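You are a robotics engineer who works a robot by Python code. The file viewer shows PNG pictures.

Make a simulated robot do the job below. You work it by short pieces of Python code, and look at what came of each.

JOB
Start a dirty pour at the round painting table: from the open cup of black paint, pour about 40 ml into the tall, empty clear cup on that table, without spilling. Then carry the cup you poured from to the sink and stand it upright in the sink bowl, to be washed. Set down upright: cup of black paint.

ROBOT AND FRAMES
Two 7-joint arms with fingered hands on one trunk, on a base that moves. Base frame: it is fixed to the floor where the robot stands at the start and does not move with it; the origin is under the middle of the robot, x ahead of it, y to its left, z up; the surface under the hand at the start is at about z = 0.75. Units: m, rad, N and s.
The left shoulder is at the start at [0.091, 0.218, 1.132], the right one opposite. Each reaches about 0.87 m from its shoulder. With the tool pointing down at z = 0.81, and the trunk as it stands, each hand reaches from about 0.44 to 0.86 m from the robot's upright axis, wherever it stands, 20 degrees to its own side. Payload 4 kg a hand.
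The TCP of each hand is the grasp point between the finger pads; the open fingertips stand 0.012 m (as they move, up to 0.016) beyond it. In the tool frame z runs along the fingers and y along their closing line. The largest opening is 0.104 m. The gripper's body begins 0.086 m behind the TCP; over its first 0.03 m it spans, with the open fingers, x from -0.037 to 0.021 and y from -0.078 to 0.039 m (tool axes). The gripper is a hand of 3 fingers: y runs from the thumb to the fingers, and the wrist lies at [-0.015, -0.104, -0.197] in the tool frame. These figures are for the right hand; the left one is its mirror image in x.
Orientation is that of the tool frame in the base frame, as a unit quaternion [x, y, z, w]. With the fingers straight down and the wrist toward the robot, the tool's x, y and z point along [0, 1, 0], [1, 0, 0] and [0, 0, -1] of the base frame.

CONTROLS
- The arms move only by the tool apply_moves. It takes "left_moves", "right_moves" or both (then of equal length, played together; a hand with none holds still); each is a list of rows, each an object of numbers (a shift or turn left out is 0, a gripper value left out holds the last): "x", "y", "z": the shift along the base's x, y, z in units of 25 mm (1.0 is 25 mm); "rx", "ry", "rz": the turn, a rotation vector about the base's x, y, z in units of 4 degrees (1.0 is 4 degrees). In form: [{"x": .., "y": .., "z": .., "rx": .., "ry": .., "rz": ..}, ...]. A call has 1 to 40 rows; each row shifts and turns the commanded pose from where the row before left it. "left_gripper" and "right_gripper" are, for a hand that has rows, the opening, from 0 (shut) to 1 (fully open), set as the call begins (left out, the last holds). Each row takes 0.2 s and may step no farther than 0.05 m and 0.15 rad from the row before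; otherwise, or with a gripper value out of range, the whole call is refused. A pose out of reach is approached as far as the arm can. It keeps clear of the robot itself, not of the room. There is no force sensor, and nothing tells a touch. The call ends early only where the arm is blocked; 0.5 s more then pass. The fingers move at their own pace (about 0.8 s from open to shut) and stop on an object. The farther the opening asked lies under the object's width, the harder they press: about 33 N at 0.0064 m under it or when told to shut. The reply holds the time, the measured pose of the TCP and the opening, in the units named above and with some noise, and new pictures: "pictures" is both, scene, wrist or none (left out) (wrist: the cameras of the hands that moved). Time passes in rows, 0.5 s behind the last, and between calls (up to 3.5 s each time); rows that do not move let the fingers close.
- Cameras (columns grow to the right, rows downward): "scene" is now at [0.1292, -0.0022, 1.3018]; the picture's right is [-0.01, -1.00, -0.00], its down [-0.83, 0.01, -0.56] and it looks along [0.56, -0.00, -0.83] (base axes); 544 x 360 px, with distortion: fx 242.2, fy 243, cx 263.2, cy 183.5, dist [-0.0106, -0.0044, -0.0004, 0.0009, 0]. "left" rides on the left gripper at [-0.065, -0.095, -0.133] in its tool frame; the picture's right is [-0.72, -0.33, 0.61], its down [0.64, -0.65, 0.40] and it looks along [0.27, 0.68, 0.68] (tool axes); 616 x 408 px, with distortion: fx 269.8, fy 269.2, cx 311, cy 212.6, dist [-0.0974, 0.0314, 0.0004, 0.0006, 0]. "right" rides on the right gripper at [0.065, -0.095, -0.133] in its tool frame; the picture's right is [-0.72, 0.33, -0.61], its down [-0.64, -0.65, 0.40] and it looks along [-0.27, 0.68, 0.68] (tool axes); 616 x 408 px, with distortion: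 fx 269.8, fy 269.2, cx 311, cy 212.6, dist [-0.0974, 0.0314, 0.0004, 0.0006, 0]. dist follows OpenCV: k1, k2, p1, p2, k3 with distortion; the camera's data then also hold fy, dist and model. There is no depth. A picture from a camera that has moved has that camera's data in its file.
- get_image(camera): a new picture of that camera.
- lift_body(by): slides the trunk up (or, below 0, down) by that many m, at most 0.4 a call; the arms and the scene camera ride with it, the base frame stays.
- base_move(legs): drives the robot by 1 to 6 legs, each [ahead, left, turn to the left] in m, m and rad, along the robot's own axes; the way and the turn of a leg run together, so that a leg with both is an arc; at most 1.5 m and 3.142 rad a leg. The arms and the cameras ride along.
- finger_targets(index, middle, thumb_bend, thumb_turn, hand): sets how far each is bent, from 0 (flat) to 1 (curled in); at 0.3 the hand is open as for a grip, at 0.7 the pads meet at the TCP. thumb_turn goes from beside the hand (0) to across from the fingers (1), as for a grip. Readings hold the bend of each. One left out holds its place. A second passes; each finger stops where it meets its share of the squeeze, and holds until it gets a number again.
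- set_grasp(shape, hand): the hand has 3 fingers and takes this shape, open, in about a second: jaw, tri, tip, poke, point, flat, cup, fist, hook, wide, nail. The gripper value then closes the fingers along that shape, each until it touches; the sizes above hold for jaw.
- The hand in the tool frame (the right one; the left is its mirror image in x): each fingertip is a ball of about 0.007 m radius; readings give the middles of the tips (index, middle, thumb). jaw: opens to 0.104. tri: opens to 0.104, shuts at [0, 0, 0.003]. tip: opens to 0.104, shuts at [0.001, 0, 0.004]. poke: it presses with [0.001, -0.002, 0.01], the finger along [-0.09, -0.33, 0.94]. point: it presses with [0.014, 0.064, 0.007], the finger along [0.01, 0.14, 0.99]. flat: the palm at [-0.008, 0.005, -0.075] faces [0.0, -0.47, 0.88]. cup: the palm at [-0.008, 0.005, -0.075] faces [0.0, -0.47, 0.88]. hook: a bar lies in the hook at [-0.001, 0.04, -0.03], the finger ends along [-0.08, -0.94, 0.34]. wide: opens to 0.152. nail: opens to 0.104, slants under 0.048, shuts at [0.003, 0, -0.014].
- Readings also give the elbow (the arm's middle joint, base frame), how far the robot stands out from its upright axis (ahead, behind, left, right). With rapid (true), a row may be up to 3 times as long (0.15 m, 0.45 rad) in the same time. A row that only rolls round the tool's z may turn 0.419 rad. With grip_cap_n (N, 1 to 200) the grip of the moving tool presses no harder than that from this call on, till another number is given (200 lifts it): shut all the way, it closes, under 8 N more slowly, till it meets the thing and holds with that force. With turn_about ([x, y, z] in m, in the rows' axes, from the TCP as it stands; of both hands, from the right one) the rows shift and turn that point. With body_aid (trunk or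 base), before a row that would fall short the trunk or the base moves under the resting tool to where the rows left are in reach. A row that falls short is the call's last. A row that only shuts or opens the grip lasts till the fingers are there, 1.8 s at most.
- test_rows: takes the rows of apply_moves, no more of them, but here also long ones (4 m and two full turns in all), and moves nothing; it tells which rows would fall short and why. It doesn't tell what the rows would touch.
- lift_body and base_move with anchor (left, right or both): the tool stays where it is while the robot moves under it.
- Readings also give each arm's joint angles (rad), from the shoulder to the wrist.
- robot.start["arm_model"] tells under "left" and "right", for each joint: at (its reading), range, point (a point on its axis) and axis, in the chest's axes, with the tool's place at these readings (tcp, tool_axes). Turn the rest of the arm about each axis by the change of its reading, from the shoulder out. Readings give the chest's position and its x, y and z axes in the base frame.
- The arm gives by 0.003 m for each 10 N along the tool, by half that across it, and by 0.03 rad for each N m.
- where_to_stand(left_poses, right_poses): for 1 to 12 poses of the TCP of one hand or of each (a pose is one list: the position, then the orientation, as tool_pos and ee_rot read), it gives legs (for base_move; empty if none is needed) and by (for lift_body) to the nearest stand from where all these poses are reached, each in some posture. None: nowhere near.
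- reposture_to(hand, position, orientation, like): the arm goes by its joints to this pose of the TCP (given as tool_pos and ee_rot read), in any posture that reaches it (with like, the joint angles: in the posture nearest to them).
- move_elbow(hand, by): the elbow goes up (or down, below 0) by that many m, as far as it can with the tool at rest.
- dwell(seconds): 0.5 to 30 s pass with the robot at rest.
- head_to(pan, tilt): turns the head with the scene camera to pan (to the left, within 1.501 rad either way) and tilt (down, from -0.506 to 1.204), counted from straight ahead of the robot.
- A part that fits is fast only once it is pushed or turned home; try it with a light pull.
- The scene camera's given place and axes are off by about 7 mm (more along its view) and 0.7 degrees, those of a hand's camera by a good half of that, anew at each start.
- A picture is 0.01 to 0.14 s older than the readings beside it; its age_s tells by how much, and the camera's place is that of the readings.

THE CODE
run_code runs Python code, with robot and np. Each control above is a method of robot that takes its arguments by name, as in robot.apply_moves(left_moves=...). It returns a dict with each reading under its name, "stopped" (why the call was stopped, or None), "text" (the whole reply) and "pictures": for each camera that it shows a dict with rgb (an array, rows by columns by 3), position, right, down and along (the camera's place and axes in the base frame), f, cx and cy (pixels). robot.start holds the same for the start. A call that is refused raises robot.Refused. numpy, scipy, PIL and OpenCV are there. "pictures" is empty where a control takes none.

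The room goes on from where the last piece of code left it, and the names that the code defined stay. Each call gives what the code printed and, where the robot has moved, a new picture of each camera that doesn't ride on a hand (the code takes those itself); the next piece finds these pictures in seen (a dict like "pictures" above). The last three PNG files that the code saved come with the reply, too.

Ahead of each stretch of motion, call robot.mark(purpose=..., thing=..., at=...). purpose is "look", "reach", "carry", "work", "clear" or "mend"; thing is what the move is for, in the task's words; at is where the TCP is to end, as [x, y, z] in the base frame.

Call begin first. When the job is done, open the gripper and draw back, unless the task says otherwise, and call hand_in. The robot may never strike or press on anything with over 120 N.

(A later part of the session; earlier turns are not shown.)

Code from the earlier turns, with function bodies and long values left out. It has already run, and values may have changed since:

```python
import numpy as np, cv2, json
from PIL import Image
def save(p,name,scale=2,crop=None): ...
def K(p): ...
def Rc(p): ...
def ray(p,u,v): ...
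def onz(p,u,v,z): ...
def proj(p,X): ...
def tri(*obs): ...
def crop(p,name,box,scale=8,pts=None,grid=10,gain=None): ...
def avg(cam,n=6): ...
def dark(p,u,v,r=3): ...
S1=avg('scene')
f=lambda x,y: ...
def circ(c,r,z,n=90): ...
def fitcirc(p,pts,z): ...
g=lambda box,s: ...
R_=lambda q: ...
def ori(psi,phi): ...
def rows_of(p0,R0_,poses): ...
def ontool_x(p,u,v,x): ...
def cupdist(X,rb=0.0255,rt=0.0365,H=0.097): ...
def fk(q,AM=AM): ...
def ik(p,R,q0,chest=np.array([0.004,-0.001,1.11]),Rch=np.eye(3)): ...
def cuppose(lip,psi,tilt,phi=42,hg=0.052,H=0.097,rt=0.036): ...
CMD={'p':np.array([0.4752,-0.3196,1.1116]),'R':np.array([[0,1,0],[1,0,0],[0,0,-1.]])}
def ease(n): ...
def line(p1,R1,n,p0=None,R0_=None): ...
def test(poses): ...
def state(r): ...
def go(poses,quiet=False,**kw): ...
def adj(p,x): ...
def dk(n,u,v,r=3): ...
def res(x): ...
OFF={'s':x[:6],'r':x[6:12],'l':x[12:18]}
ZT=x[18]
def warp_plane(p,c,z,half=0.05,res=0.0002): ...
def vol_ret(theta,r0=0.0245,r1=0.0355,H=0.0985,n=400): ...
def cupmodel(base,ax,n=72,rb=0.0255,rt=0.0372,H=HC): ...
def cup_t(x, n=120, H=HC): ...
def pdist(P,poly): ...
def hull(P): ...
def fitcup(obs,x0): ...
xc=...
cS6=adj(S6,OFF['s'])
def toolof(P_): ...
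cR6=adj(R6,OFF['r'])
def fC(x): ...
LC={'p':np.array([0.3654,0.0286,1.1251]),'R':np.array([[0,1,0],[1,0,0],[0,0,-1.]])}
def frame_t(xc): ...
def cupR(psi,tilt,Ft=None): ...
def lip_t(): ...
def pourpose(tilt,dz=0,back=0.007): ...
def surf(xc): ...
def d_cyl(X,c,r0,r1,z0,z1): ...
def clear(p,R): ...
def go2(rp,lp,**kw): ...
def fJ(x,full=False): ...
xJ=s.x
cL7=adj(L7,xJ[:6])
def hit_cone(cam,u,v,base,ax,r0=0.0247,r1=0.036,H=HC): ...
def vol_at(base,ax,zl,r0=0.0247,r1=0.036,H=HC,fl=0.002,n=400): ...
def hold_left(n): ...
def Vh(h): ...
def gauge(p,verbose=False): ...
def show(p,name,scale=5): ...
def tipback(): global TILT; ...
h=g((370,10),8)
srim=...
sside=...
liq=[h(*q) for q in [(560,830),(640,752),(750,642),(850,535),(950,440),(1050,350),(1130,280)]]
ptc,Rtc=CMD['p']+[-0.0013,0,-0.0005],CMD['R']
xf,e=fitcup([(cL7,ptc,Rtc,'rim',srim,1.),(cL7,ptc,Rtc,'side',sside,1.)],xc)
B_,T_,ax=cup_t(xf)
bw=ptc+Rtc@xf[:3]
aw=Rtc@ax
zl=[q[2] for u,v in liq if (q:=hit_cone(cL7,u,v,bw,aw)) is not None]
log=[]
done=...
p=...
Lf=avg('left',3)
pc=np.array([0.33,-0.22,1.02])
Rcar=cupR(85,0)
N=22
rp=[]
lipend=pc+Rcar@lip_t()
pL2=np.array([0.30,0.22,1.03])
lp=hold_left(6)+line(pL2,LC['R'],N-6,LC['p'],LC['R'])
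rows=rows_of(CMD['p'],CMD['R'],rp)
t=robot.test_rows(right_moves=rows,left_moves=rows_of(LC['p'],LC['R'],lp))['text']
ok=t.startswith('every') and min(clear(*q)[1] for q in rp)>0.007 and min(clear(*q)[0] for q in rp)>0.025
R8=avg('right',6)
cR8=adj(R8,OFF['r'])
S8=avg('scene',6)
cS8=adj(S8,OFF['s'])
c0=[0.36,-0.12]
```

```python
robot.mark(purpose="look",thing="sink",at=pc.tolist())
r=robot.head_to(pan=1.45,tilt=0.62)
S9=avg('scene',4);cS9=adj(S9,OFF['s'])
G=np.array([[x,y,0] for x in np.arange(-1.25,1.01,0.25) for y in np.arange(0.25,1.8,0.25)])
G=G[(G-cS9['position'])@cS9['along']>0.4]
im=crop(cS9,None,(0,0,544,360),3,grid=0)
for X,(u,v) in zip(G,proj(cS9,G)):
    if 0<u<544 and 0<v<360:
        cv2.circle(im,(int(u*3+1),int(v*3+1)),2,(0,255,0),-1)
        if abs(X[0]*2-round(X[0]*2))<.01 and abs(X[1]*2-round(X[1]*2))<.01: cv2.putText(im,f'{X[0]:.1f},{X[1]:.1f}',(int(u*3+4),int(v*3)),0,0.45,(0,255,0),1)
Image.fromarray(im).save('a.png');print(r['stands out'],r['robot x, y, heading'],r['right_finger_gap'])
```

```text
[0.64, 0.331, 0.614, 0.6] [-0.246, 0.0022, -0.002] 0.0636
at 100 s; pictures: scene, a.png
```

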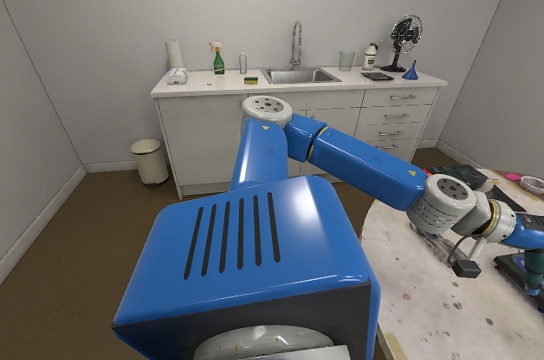

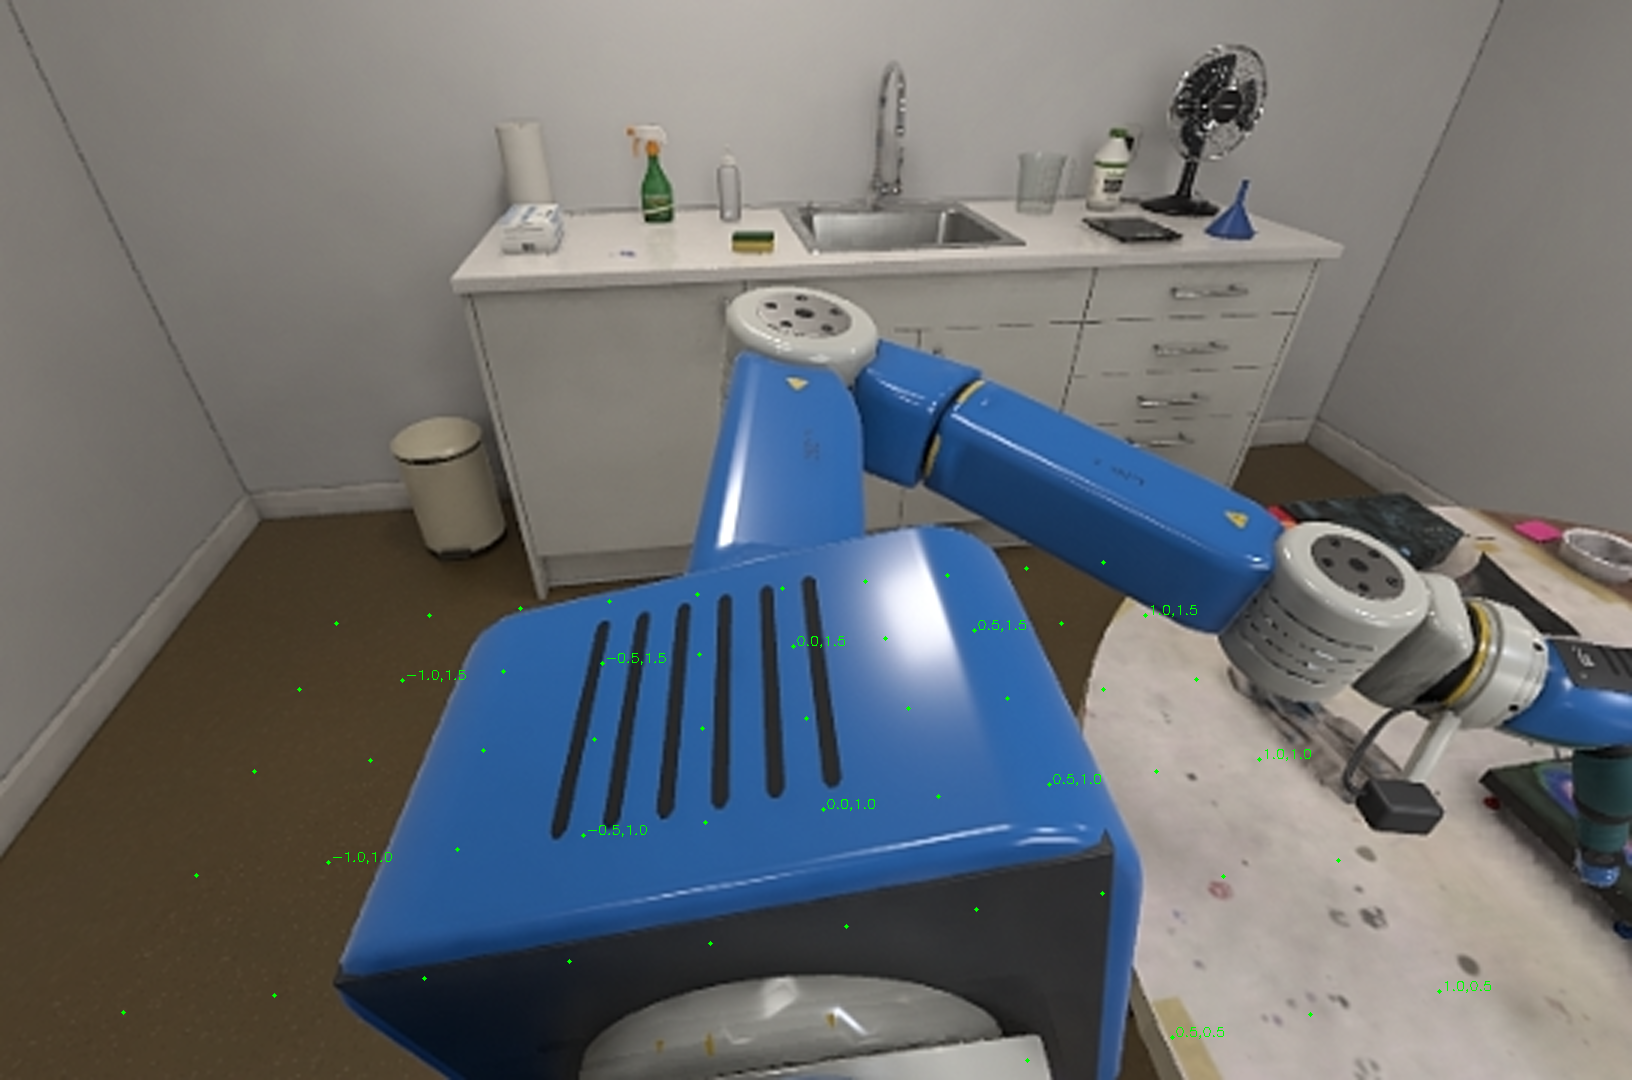

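```python
print('table foot',onz(cR6,277,393,0))
robot.mark(purpose="carry",thing="cup of black paint",at=[-0.02,0.58,1.02])
robot.head_to(pan=-0.1,tilt=0.7)
r=robot.base_move(legs=[[0,0,1.571]])
print(r['stopped'],r['stands out'],r['robot x, y, heading'],r['right_finger_gap'],r['right_tool_pos'])
def floorgrid(c,name,xs,ys):
    G=np.array([[x,y,0] for x in xs for y in ys]);G=G[(G-c['position'])@c['along']>0.4]
    im=crop(c,None,(0,0,544,360),3,grid=0)
    for X,(u,v) in zip(G,proj(c,G)):
        if 0<u<544 and 0<v<360:
            cv2.circle(im,(int(u*3+1),int(v*3+1)),2,(0,255,0),-1)
            if abs(X[0]*2-round(X[0]*2))<.01 and abs(X[1]*2-round(X[1]*2))<.01: cv2.putText(im,f'{X[0]:.1f},{X[1]:.1f}',(int(u*3+4),int(v*3)),0,0.45,(0,255,0),1)
    Image.fromarray(im).save(name)
S10=avg('scene',4);cS10=adj(S10,OFF['s']);r10=r
floorgrid(cS10,'a.png',np.arange(-1.25,1.01,0.25),np.arange(0.25,1.8,0.25))
R10=avg('right',2);save(R10,'b.png',2)
```

```text
table foot [ 0.47114076 -0.04971431  0.        ]
None [0.64, 0.347, 0.615, 0.599] [-0.244, -0.0001, 1.551] 0.0636 [-0.0136, 0.5729, 1.0212]
at 106 s; pictures: scene, a.png, b.png
```

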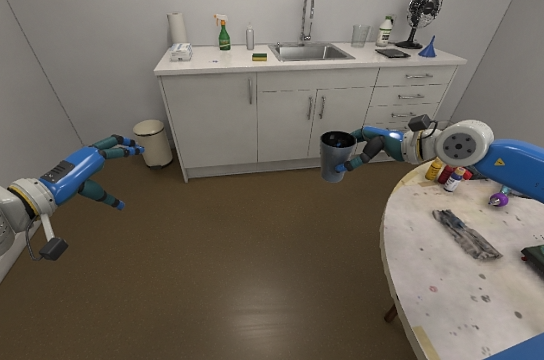

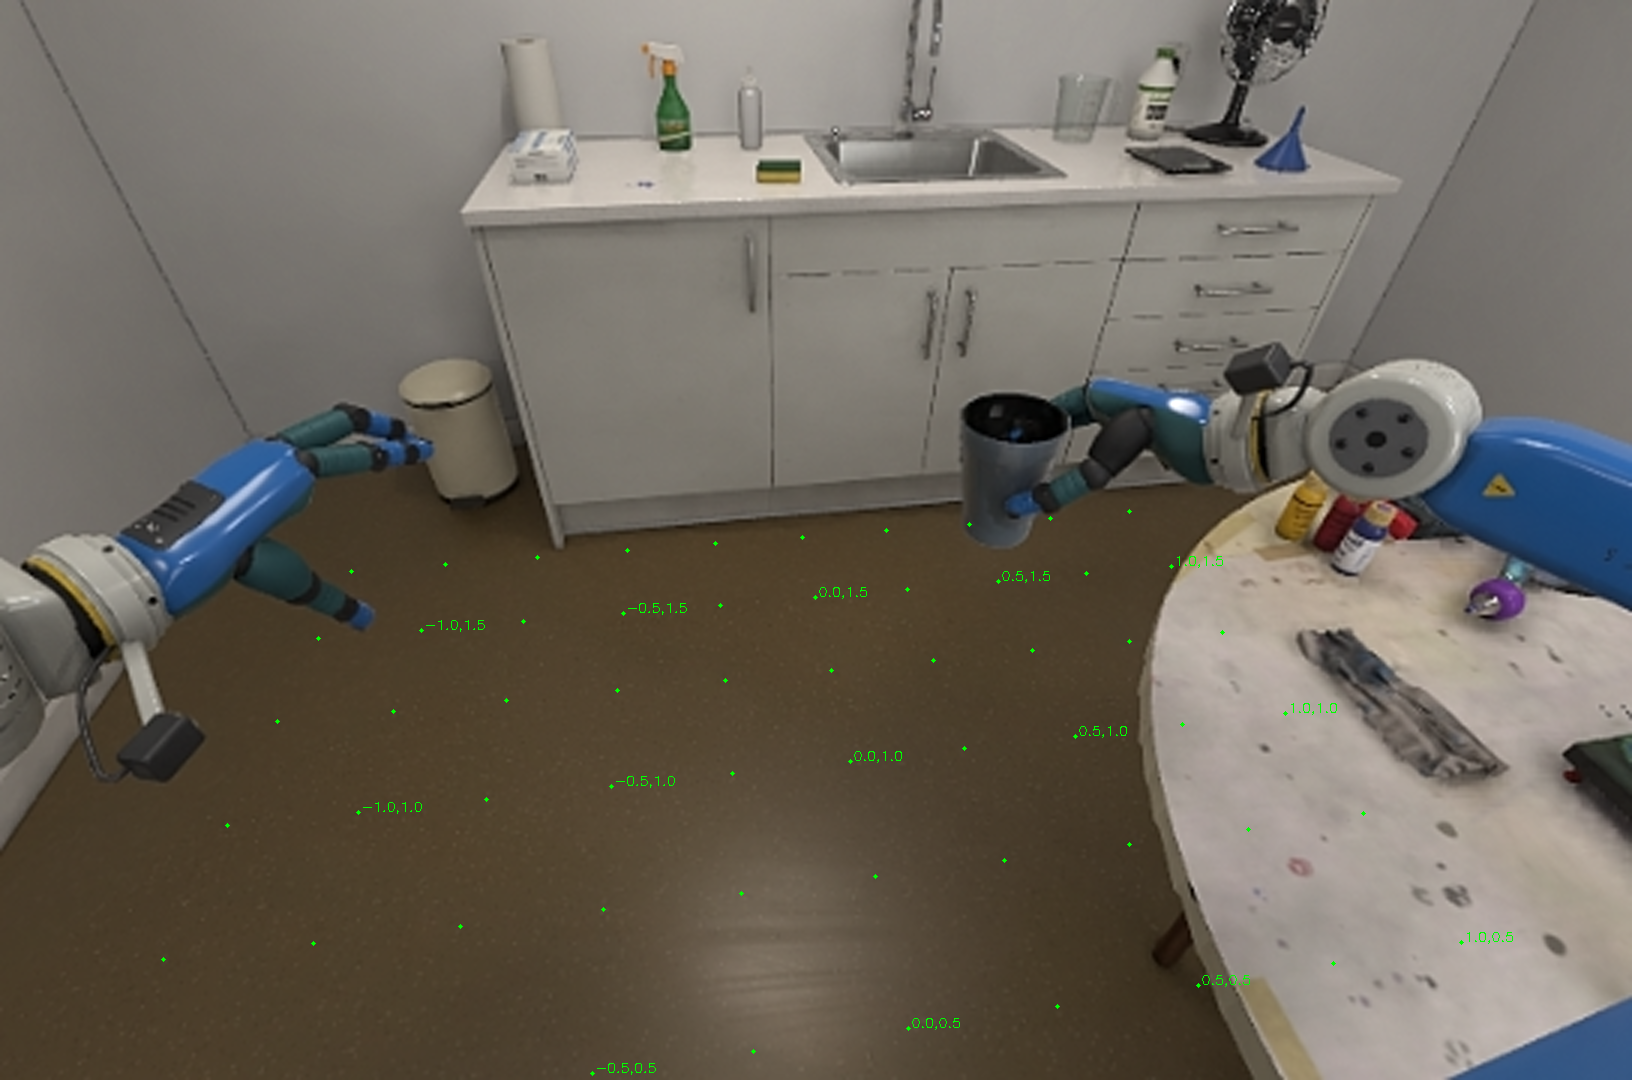

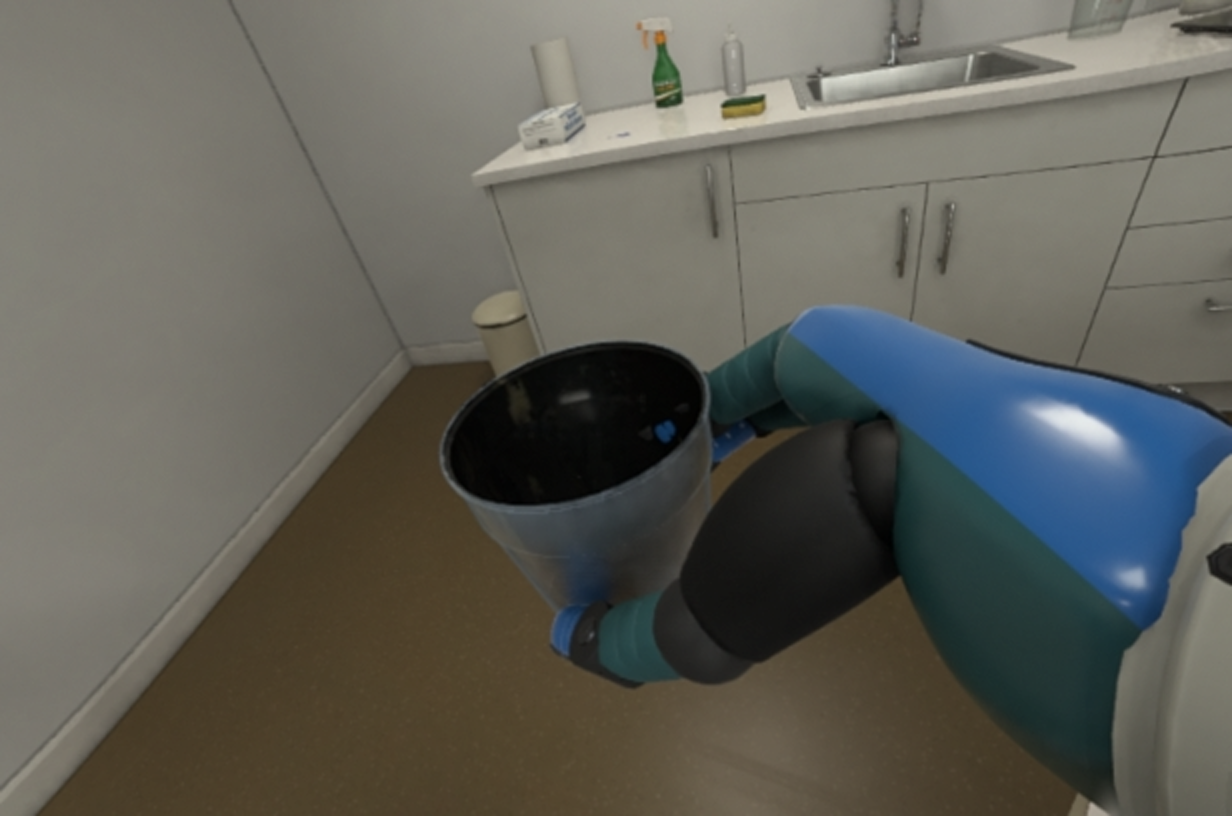

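```python
cR10=adj(R10,OFF['r']);cS1=adj(S1,OFF['s'])
f3=lambda x,y:(x/3-.33,y/3-.33);f2=lambda x,y:(x/2-.25,y/2-.25);f25=lambda x,y:(x/2.5-.3,y/2.5-.3)
Xc,e=tri((cS10,*f3(462,211)),(cR10,*f2(473,175)),(cS1,*f25(64,487)),(cS9,*f3(452,277)));print('corner',Xc,e)
Xs,e=tri((cS10,*f3(1065,175)),(cR10,*f2(1074,66)),(cS1,*f25(610,420)),(cS9,*f3(1025,242)));print('sink FR',Xs,e)
def legs_to(r,wps):
    x,y,th=r['robot x, y, heading'];L=[]
    for X,Y,TH in wps:
        d=np.array([X-x,Y-y]);L.append([float(d@[np.cos(th),np.sin(th)]),float(d@[-np.sin(th),np.cos(th)]),float(TH-th)]);x,y,th=X,Y,TH
    return L
if Xc[2]<0.93:
    robot.mark(purpose="carry",thing="cup of black paint",at=[0.37,1.76,1.02])
    r=robot.base_move(legs=legs_to(r10,[(-0.22,0.65,1.56),(0.15,1.19,1.571)]));r11=r
    print(r['stopped'],r['stands out'],r['robot x, y, heading'],r['right_finger_gap'],r['right_tool_pos'])
    S11=avg('scene',6);cS11=adj(S11,OFF['s']);R11=avg('right',4);cR11=adj(R11,OFF['r']);L11=avg('left',4);cL11=adj(L11,xJ[:6])
    save(S11,'a.png',3);save(R11,'b.png',2);save(L11,'c.png',2)
```

```text
corner [-0.70432738  1.76104424  0.90546292] [array([-0.1,  0.3]), array([-0.5, -0.2]), array([ 0.8, -0.7]), array([-0. ,  0.6])]
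sink FR [0.62207251 1.88897826 0.90841381] [array([ 0.3, -0. ]), array([-1.4,  0. ]), array([ 0.2, -0.3]), array([0.1, 0.5])]
None [0.64, 0.344, 0.614, 0.6] [0.1402, 1.1832, 1.572] 0.0636 [0.3596, 1.7584, 1.0217]
at 113 s; pictures: scene, a.png, b.png, c.png
```

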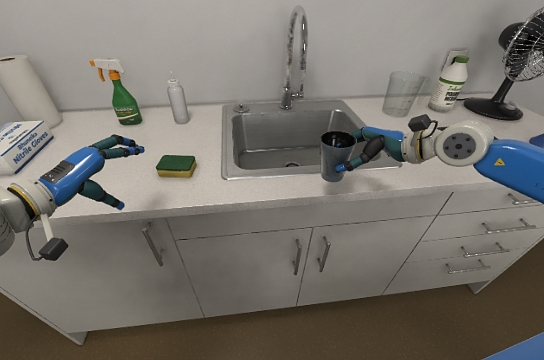

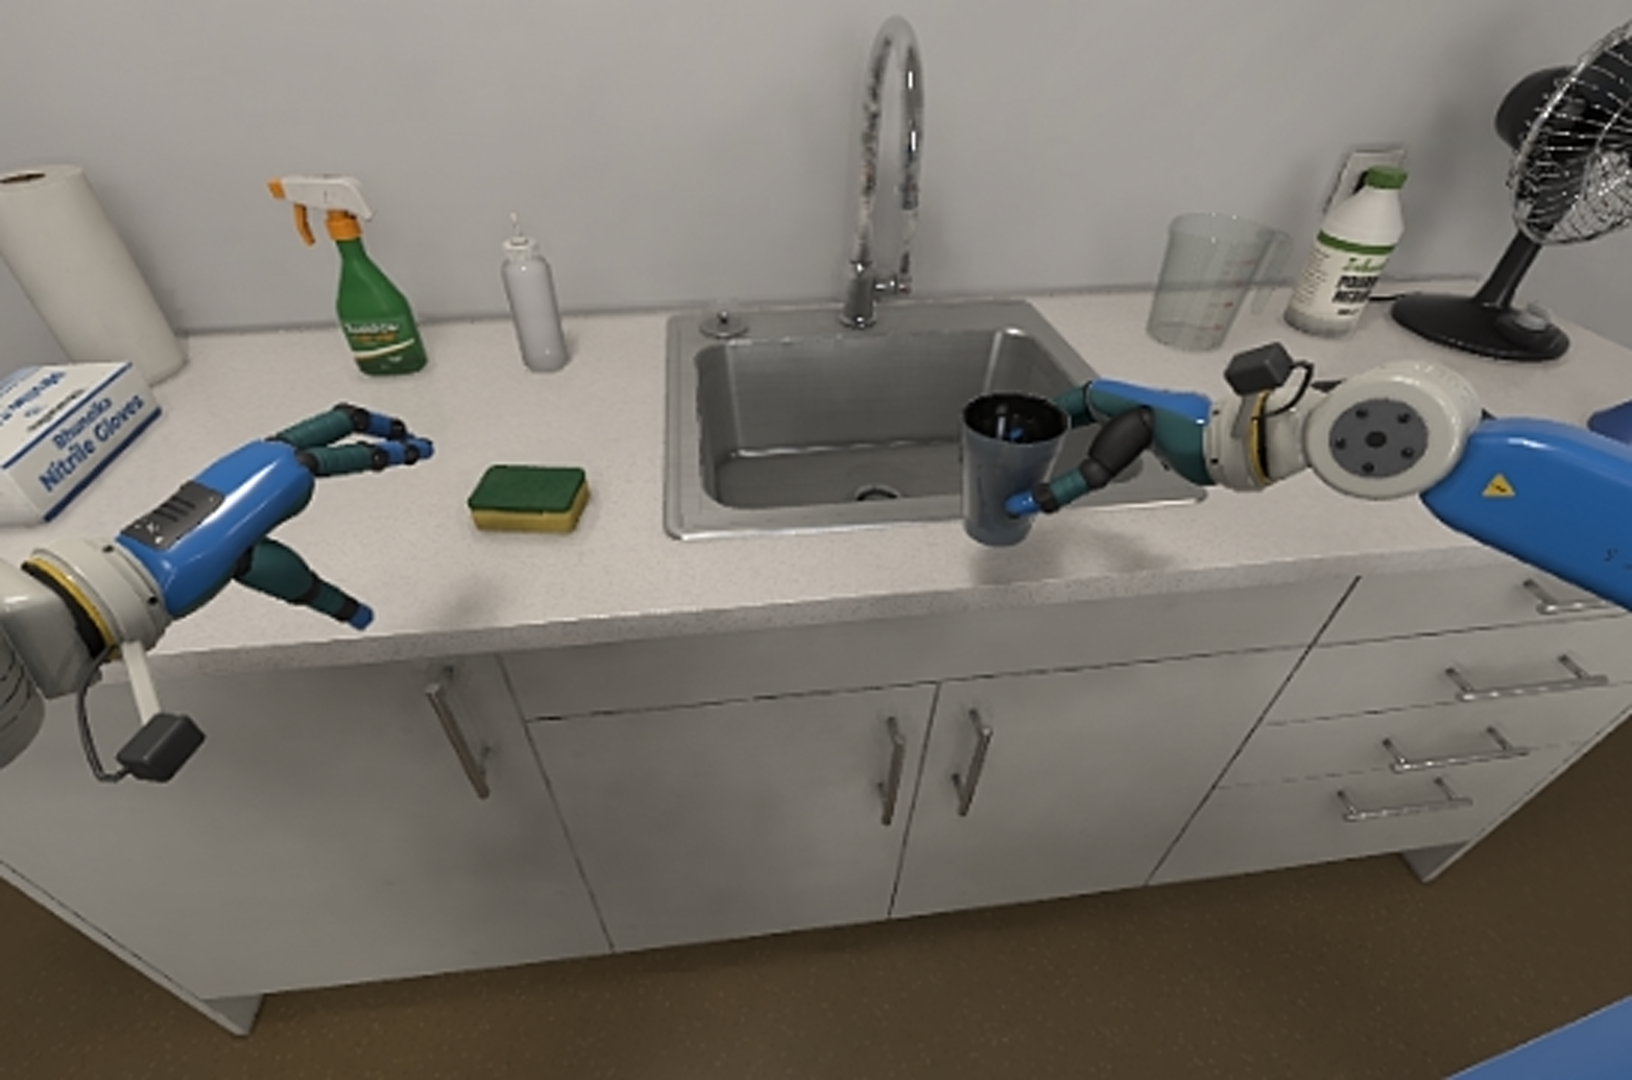

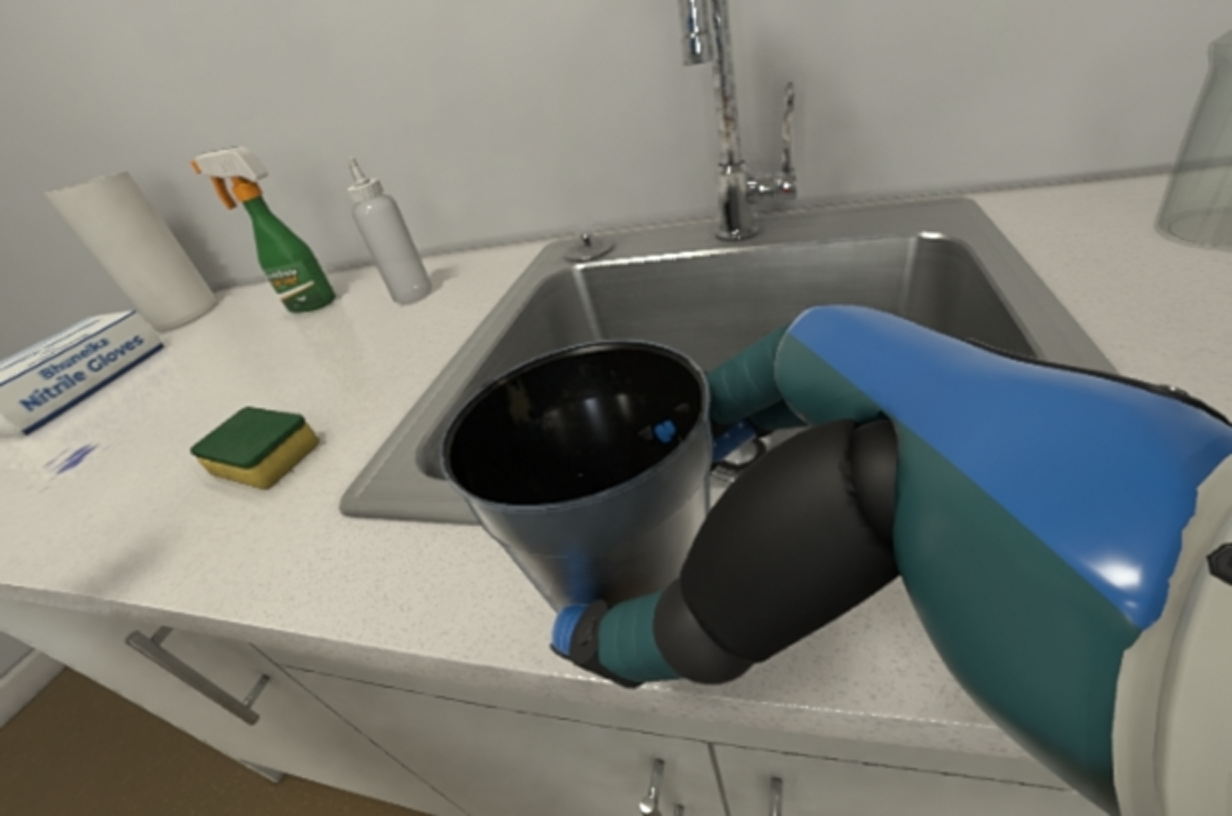

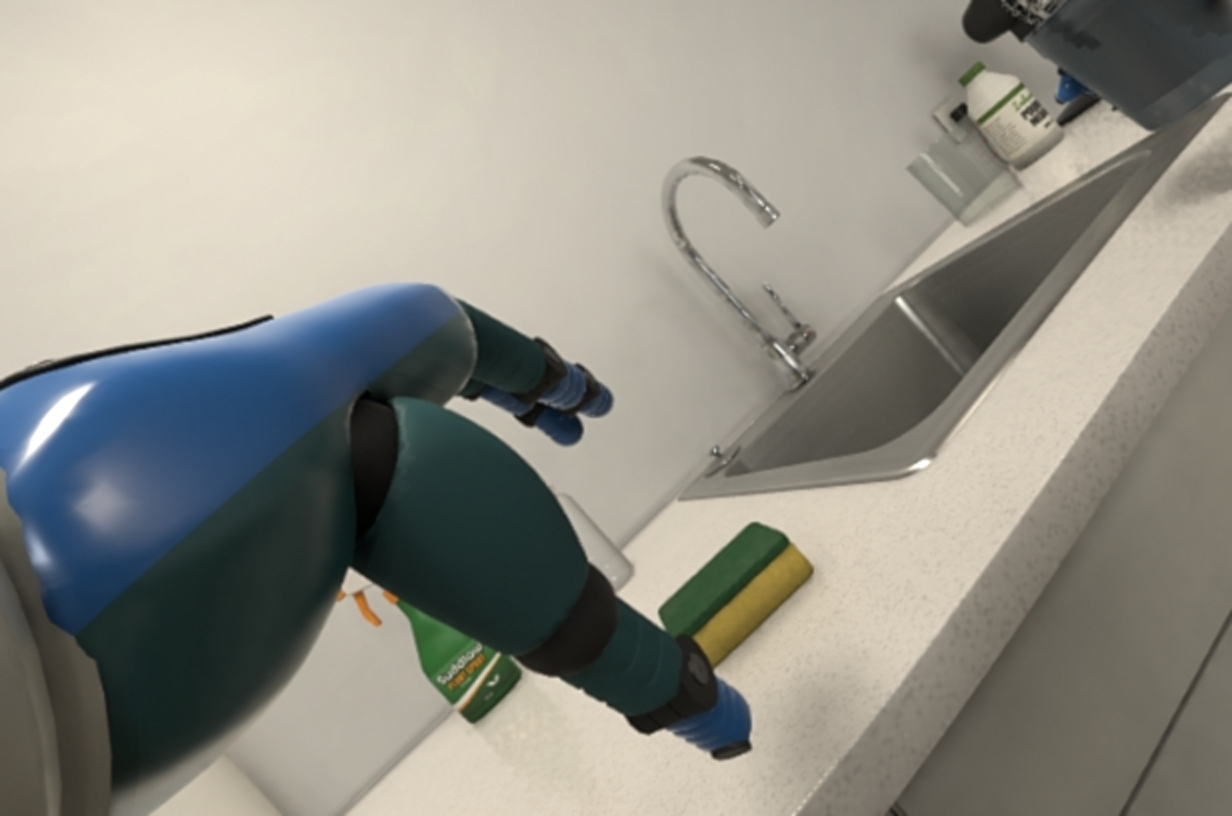

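```python
T3=lambda s,rr=None,l=None:tri(*([(cS11,*f3(*s))]+([(cR11,*f2(*rr))] if rr else [])+([(cL11,*f2(*l))] if l else [])))
print('plug knob',T3((724,314),(587,234),(715,449)))
print('spout tip',T3((909,208),(697,63),(773,221)))
print('lever tip',T3((912,218),(791,84),(765,285)))
print('FL corner',T3((670,538),(343,512),(920,473)))
print('BR corner',T3((1027,299),(970,198)))
print('BL corner',T3((668,310),(546,240),(680,499)))
print('sponge',T3((572,533),(268,490),(812,572)))
print('handle top',T3((893,718),(657,762)),T3((431,689),(131,640)))
print('door corner',T3((526,720),(285,668)),T3((938,683),(710,743)))
ZS=0.905
for n,q in dict(in_BL=(697,350),in_FL=(712,505),in_front=(850,500),in_back=(850,339),in_BR=(1020,330),in_FR=(1140,478),in_left=(697,420),edge1=(300,645),edge2=(900,590),edge3=(1450,546)).items(): print(n,onz(cS11,*f3(*q),ZS).round(3))
print('feet',onz(cS11,*f3(245,1037),0),onz(cS11,*f3(1428,882),0))
crop(cS11,'a.png',(215,92,385,185),8,gain=0.7)
crop(cR11,'b.png',(340,200,400,255),14,gain=0.7)
```

```text
plug knob (array([0.15597413, 2.30279499, 0.93234928]), [array([0.9, 0. ]), array([-0.7,  0.1]), array([-0.6,  0.5])])
spout tip (array([0.34877005, 2.11838181, 1.11516628]), [array([-0.4,  0. ]), array([ 0.5, -0.1]), array([ 0.1, -0.2])])
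lever tip (array([0.40818515, 2.30650189, 1.05989123]), [array([ 1.2, -2.6]), array([-2.8,  3. ]), array([1.3, 0.7])])
FL corner (array([0.08984624, 1.85134949, 0.9057022 ]), [array([1.3, 0.7]), array([-1.4, -0.4]), array([-2.1,  0.9])])
BR corner (array([0.6231341 , 2.39235115, 0.90043677]), [array([-0.1,  0.2]), array([ 0.2, -0.4])])
BL corner (array([0.07594687, 2.35223251, 0.91355113]), [array([0.9, 1.7]), array([0.3, 0.1]), array([-2.7, -0.9])])
sponge (array([-0.00211725,  1.86544549,  0.90857269]), [array([0.9, 0.4]), array([-0.8, -0.4]), array([-1.2,  0.7])])
handle top (array([0.30831318, 1.79615842, 0.67863278]), [array([0.4, 0.4]), array([-0.7, -1.1])]) (array([-0.12454482,  1.75208767,  0.8341346 ]), [array([0.4, 0.9]), array([-0.3, -1.5])])
door corner (array([-0.07637388,  1.79774159,  0.71808779]), [array([0.8, 1.6]), array([-0.7, -2.7])]) (array([0.35469191, 1.80311347, 0.72391456]), [array([0.6, 0.5]), array([-0.9, -1.4])])
in_BL [0.113 2.252 0.905]
in_FL [0.126 1.903 0.905]
in_front [0.263 1.898 0.905]
in_back [0.324 2.267 0.905]
in_BR [0.57  2.274 0.905]
in_FR [0.569 1.906 0.905]
in_left [0.112 2.068 0.905]
edge1 [-0.205  1.75   0.905]
edge2 [0.285 1.766 0.905]
edge3 [0.81  1.773 0.905]
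feet [-0.68637806  1.77515245  0.        ] [1.39560217 1.81676863 0.        ]
at 113 s; pictures: a.png, b.png
```

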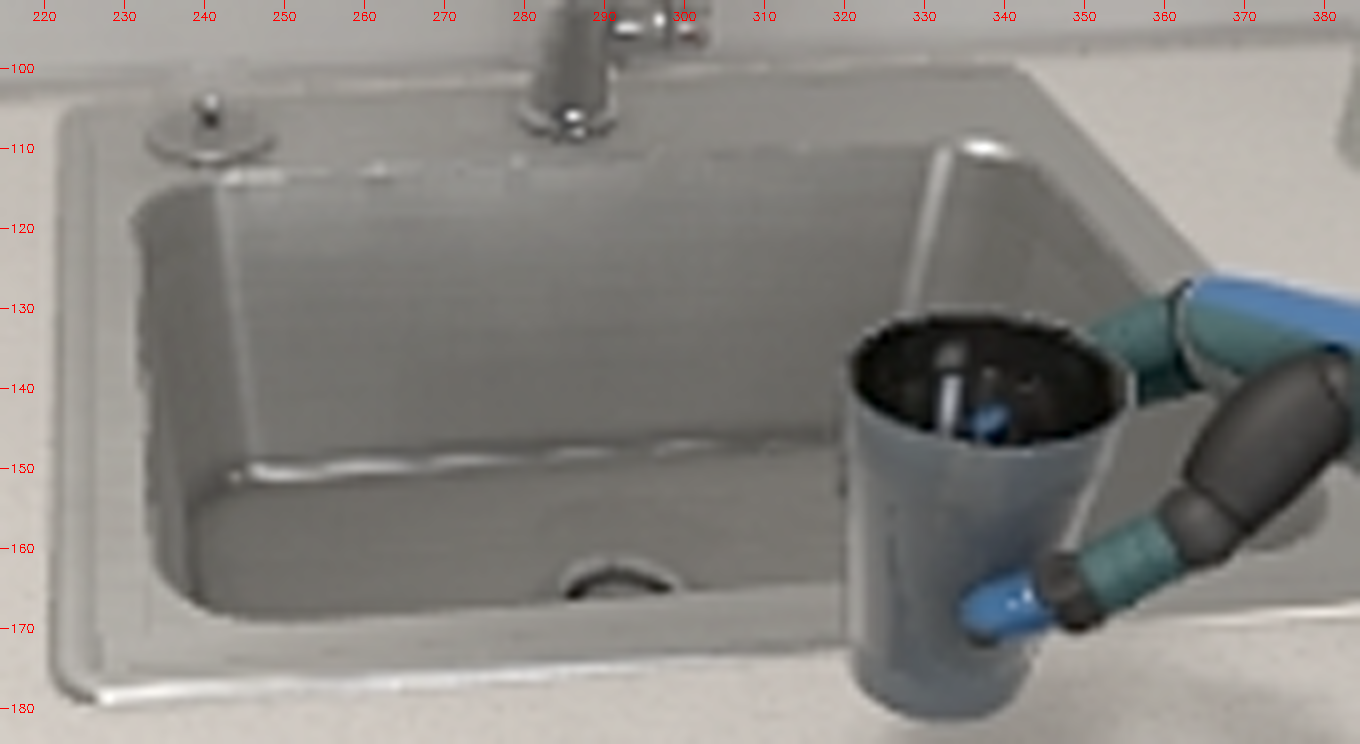

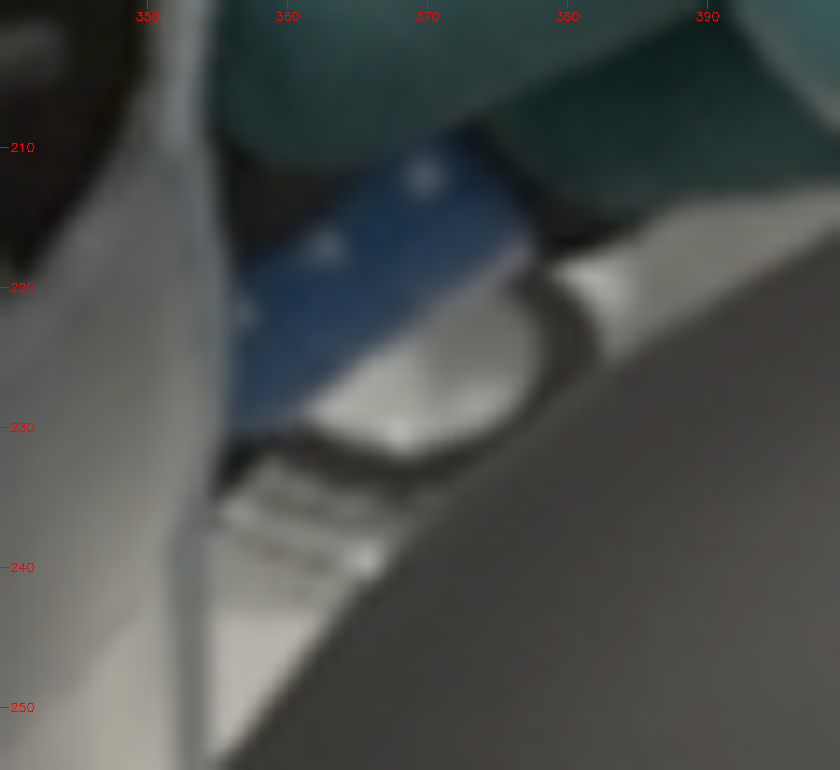

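```python
def ony(p,u,v,y):
    d=ray(p,u,v);o=p['position'];return o+d*(y-o[1])/d[1]
for y in (2.24,2.25,2.26,2.267): print(y,ony(cS11,280,149,y).round(3),ony(cS11,280,151.5,y).round(3))
for z in (0.70,0.72,0.74): print(z,'drain',onz(cS11,291.7,167,z).round(3),np.linalg.norm(onz(cS11,284,166,z)-onz(cS11,300,166,z)).round(3),'left wall foot',onz(cS11,238.5,160,z).round(3))
print(r11['right_joint angles'],r11['right_elbow'],r11['chest position'],r11['chest axes'],r11['trunk travel left (down, up)'],r11['left_tool_pos'],r11['left_elbow'],r11['right_ee_rot'])
pt,Rt=toolof(R11)
B,T,axc=cup_t(xc);MM=pt+np.vstack([B,T])@Rt.T
crop(cR11,'a.png',(205,155,385,325),6,gain=0.6,pts=proj(cR11,MM))
crop(cS11,'b.png',(305,120,375,190),14,gain=0.7,pts=proj(cS11,MM))
crop(cL11,'c.png',(500,0,616,80),10,gain=0.7,pts=proj(cL11,MM))
```

```text
2.24 [0.315 2.24  0.746] [0.316 2.24  0.732]
2.25 [0.317 2.25  0.739] [0.317 2.25  0.726]
2.26 [0.319 2.26  0.733] [0.319 2.26  0.719]
2.267 [0.32  2.267 0.728] [0.321 2.267 0.715]
0.7 drain [0.357 2.162 0.7  ] 0.071 left wall foot [0.126 2.238 0.7  ]
0.72 drain [0.35  2.136 0.72 ] 0.068 left wall foot [0.126 2.209 0.72 ]
0.74 drain [0.344 2.109 0.74 ] 0.066 left wall foot [0.127 2.18  0.74 ]
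[0.565, 1.496, -0.504, 1.976, -1.379, 0.546, -2.232] [0.6723, 1.3551, 1.117] [0.1408, 1.1828, 1.1178] [[0.0004, 1.0, -0.0017], [-1.0, 0.0004, 0.0001], [0.0001, 0.0017, 1.0]] [-0.534, 0.406] [-0.082, 1.7261, 1.0308] [-0.3979, 1.302, 1.1555] [0.039, 0.895, 0.025, -0.444]
at 113 s; pictures: a.png, b.png, c.png
```

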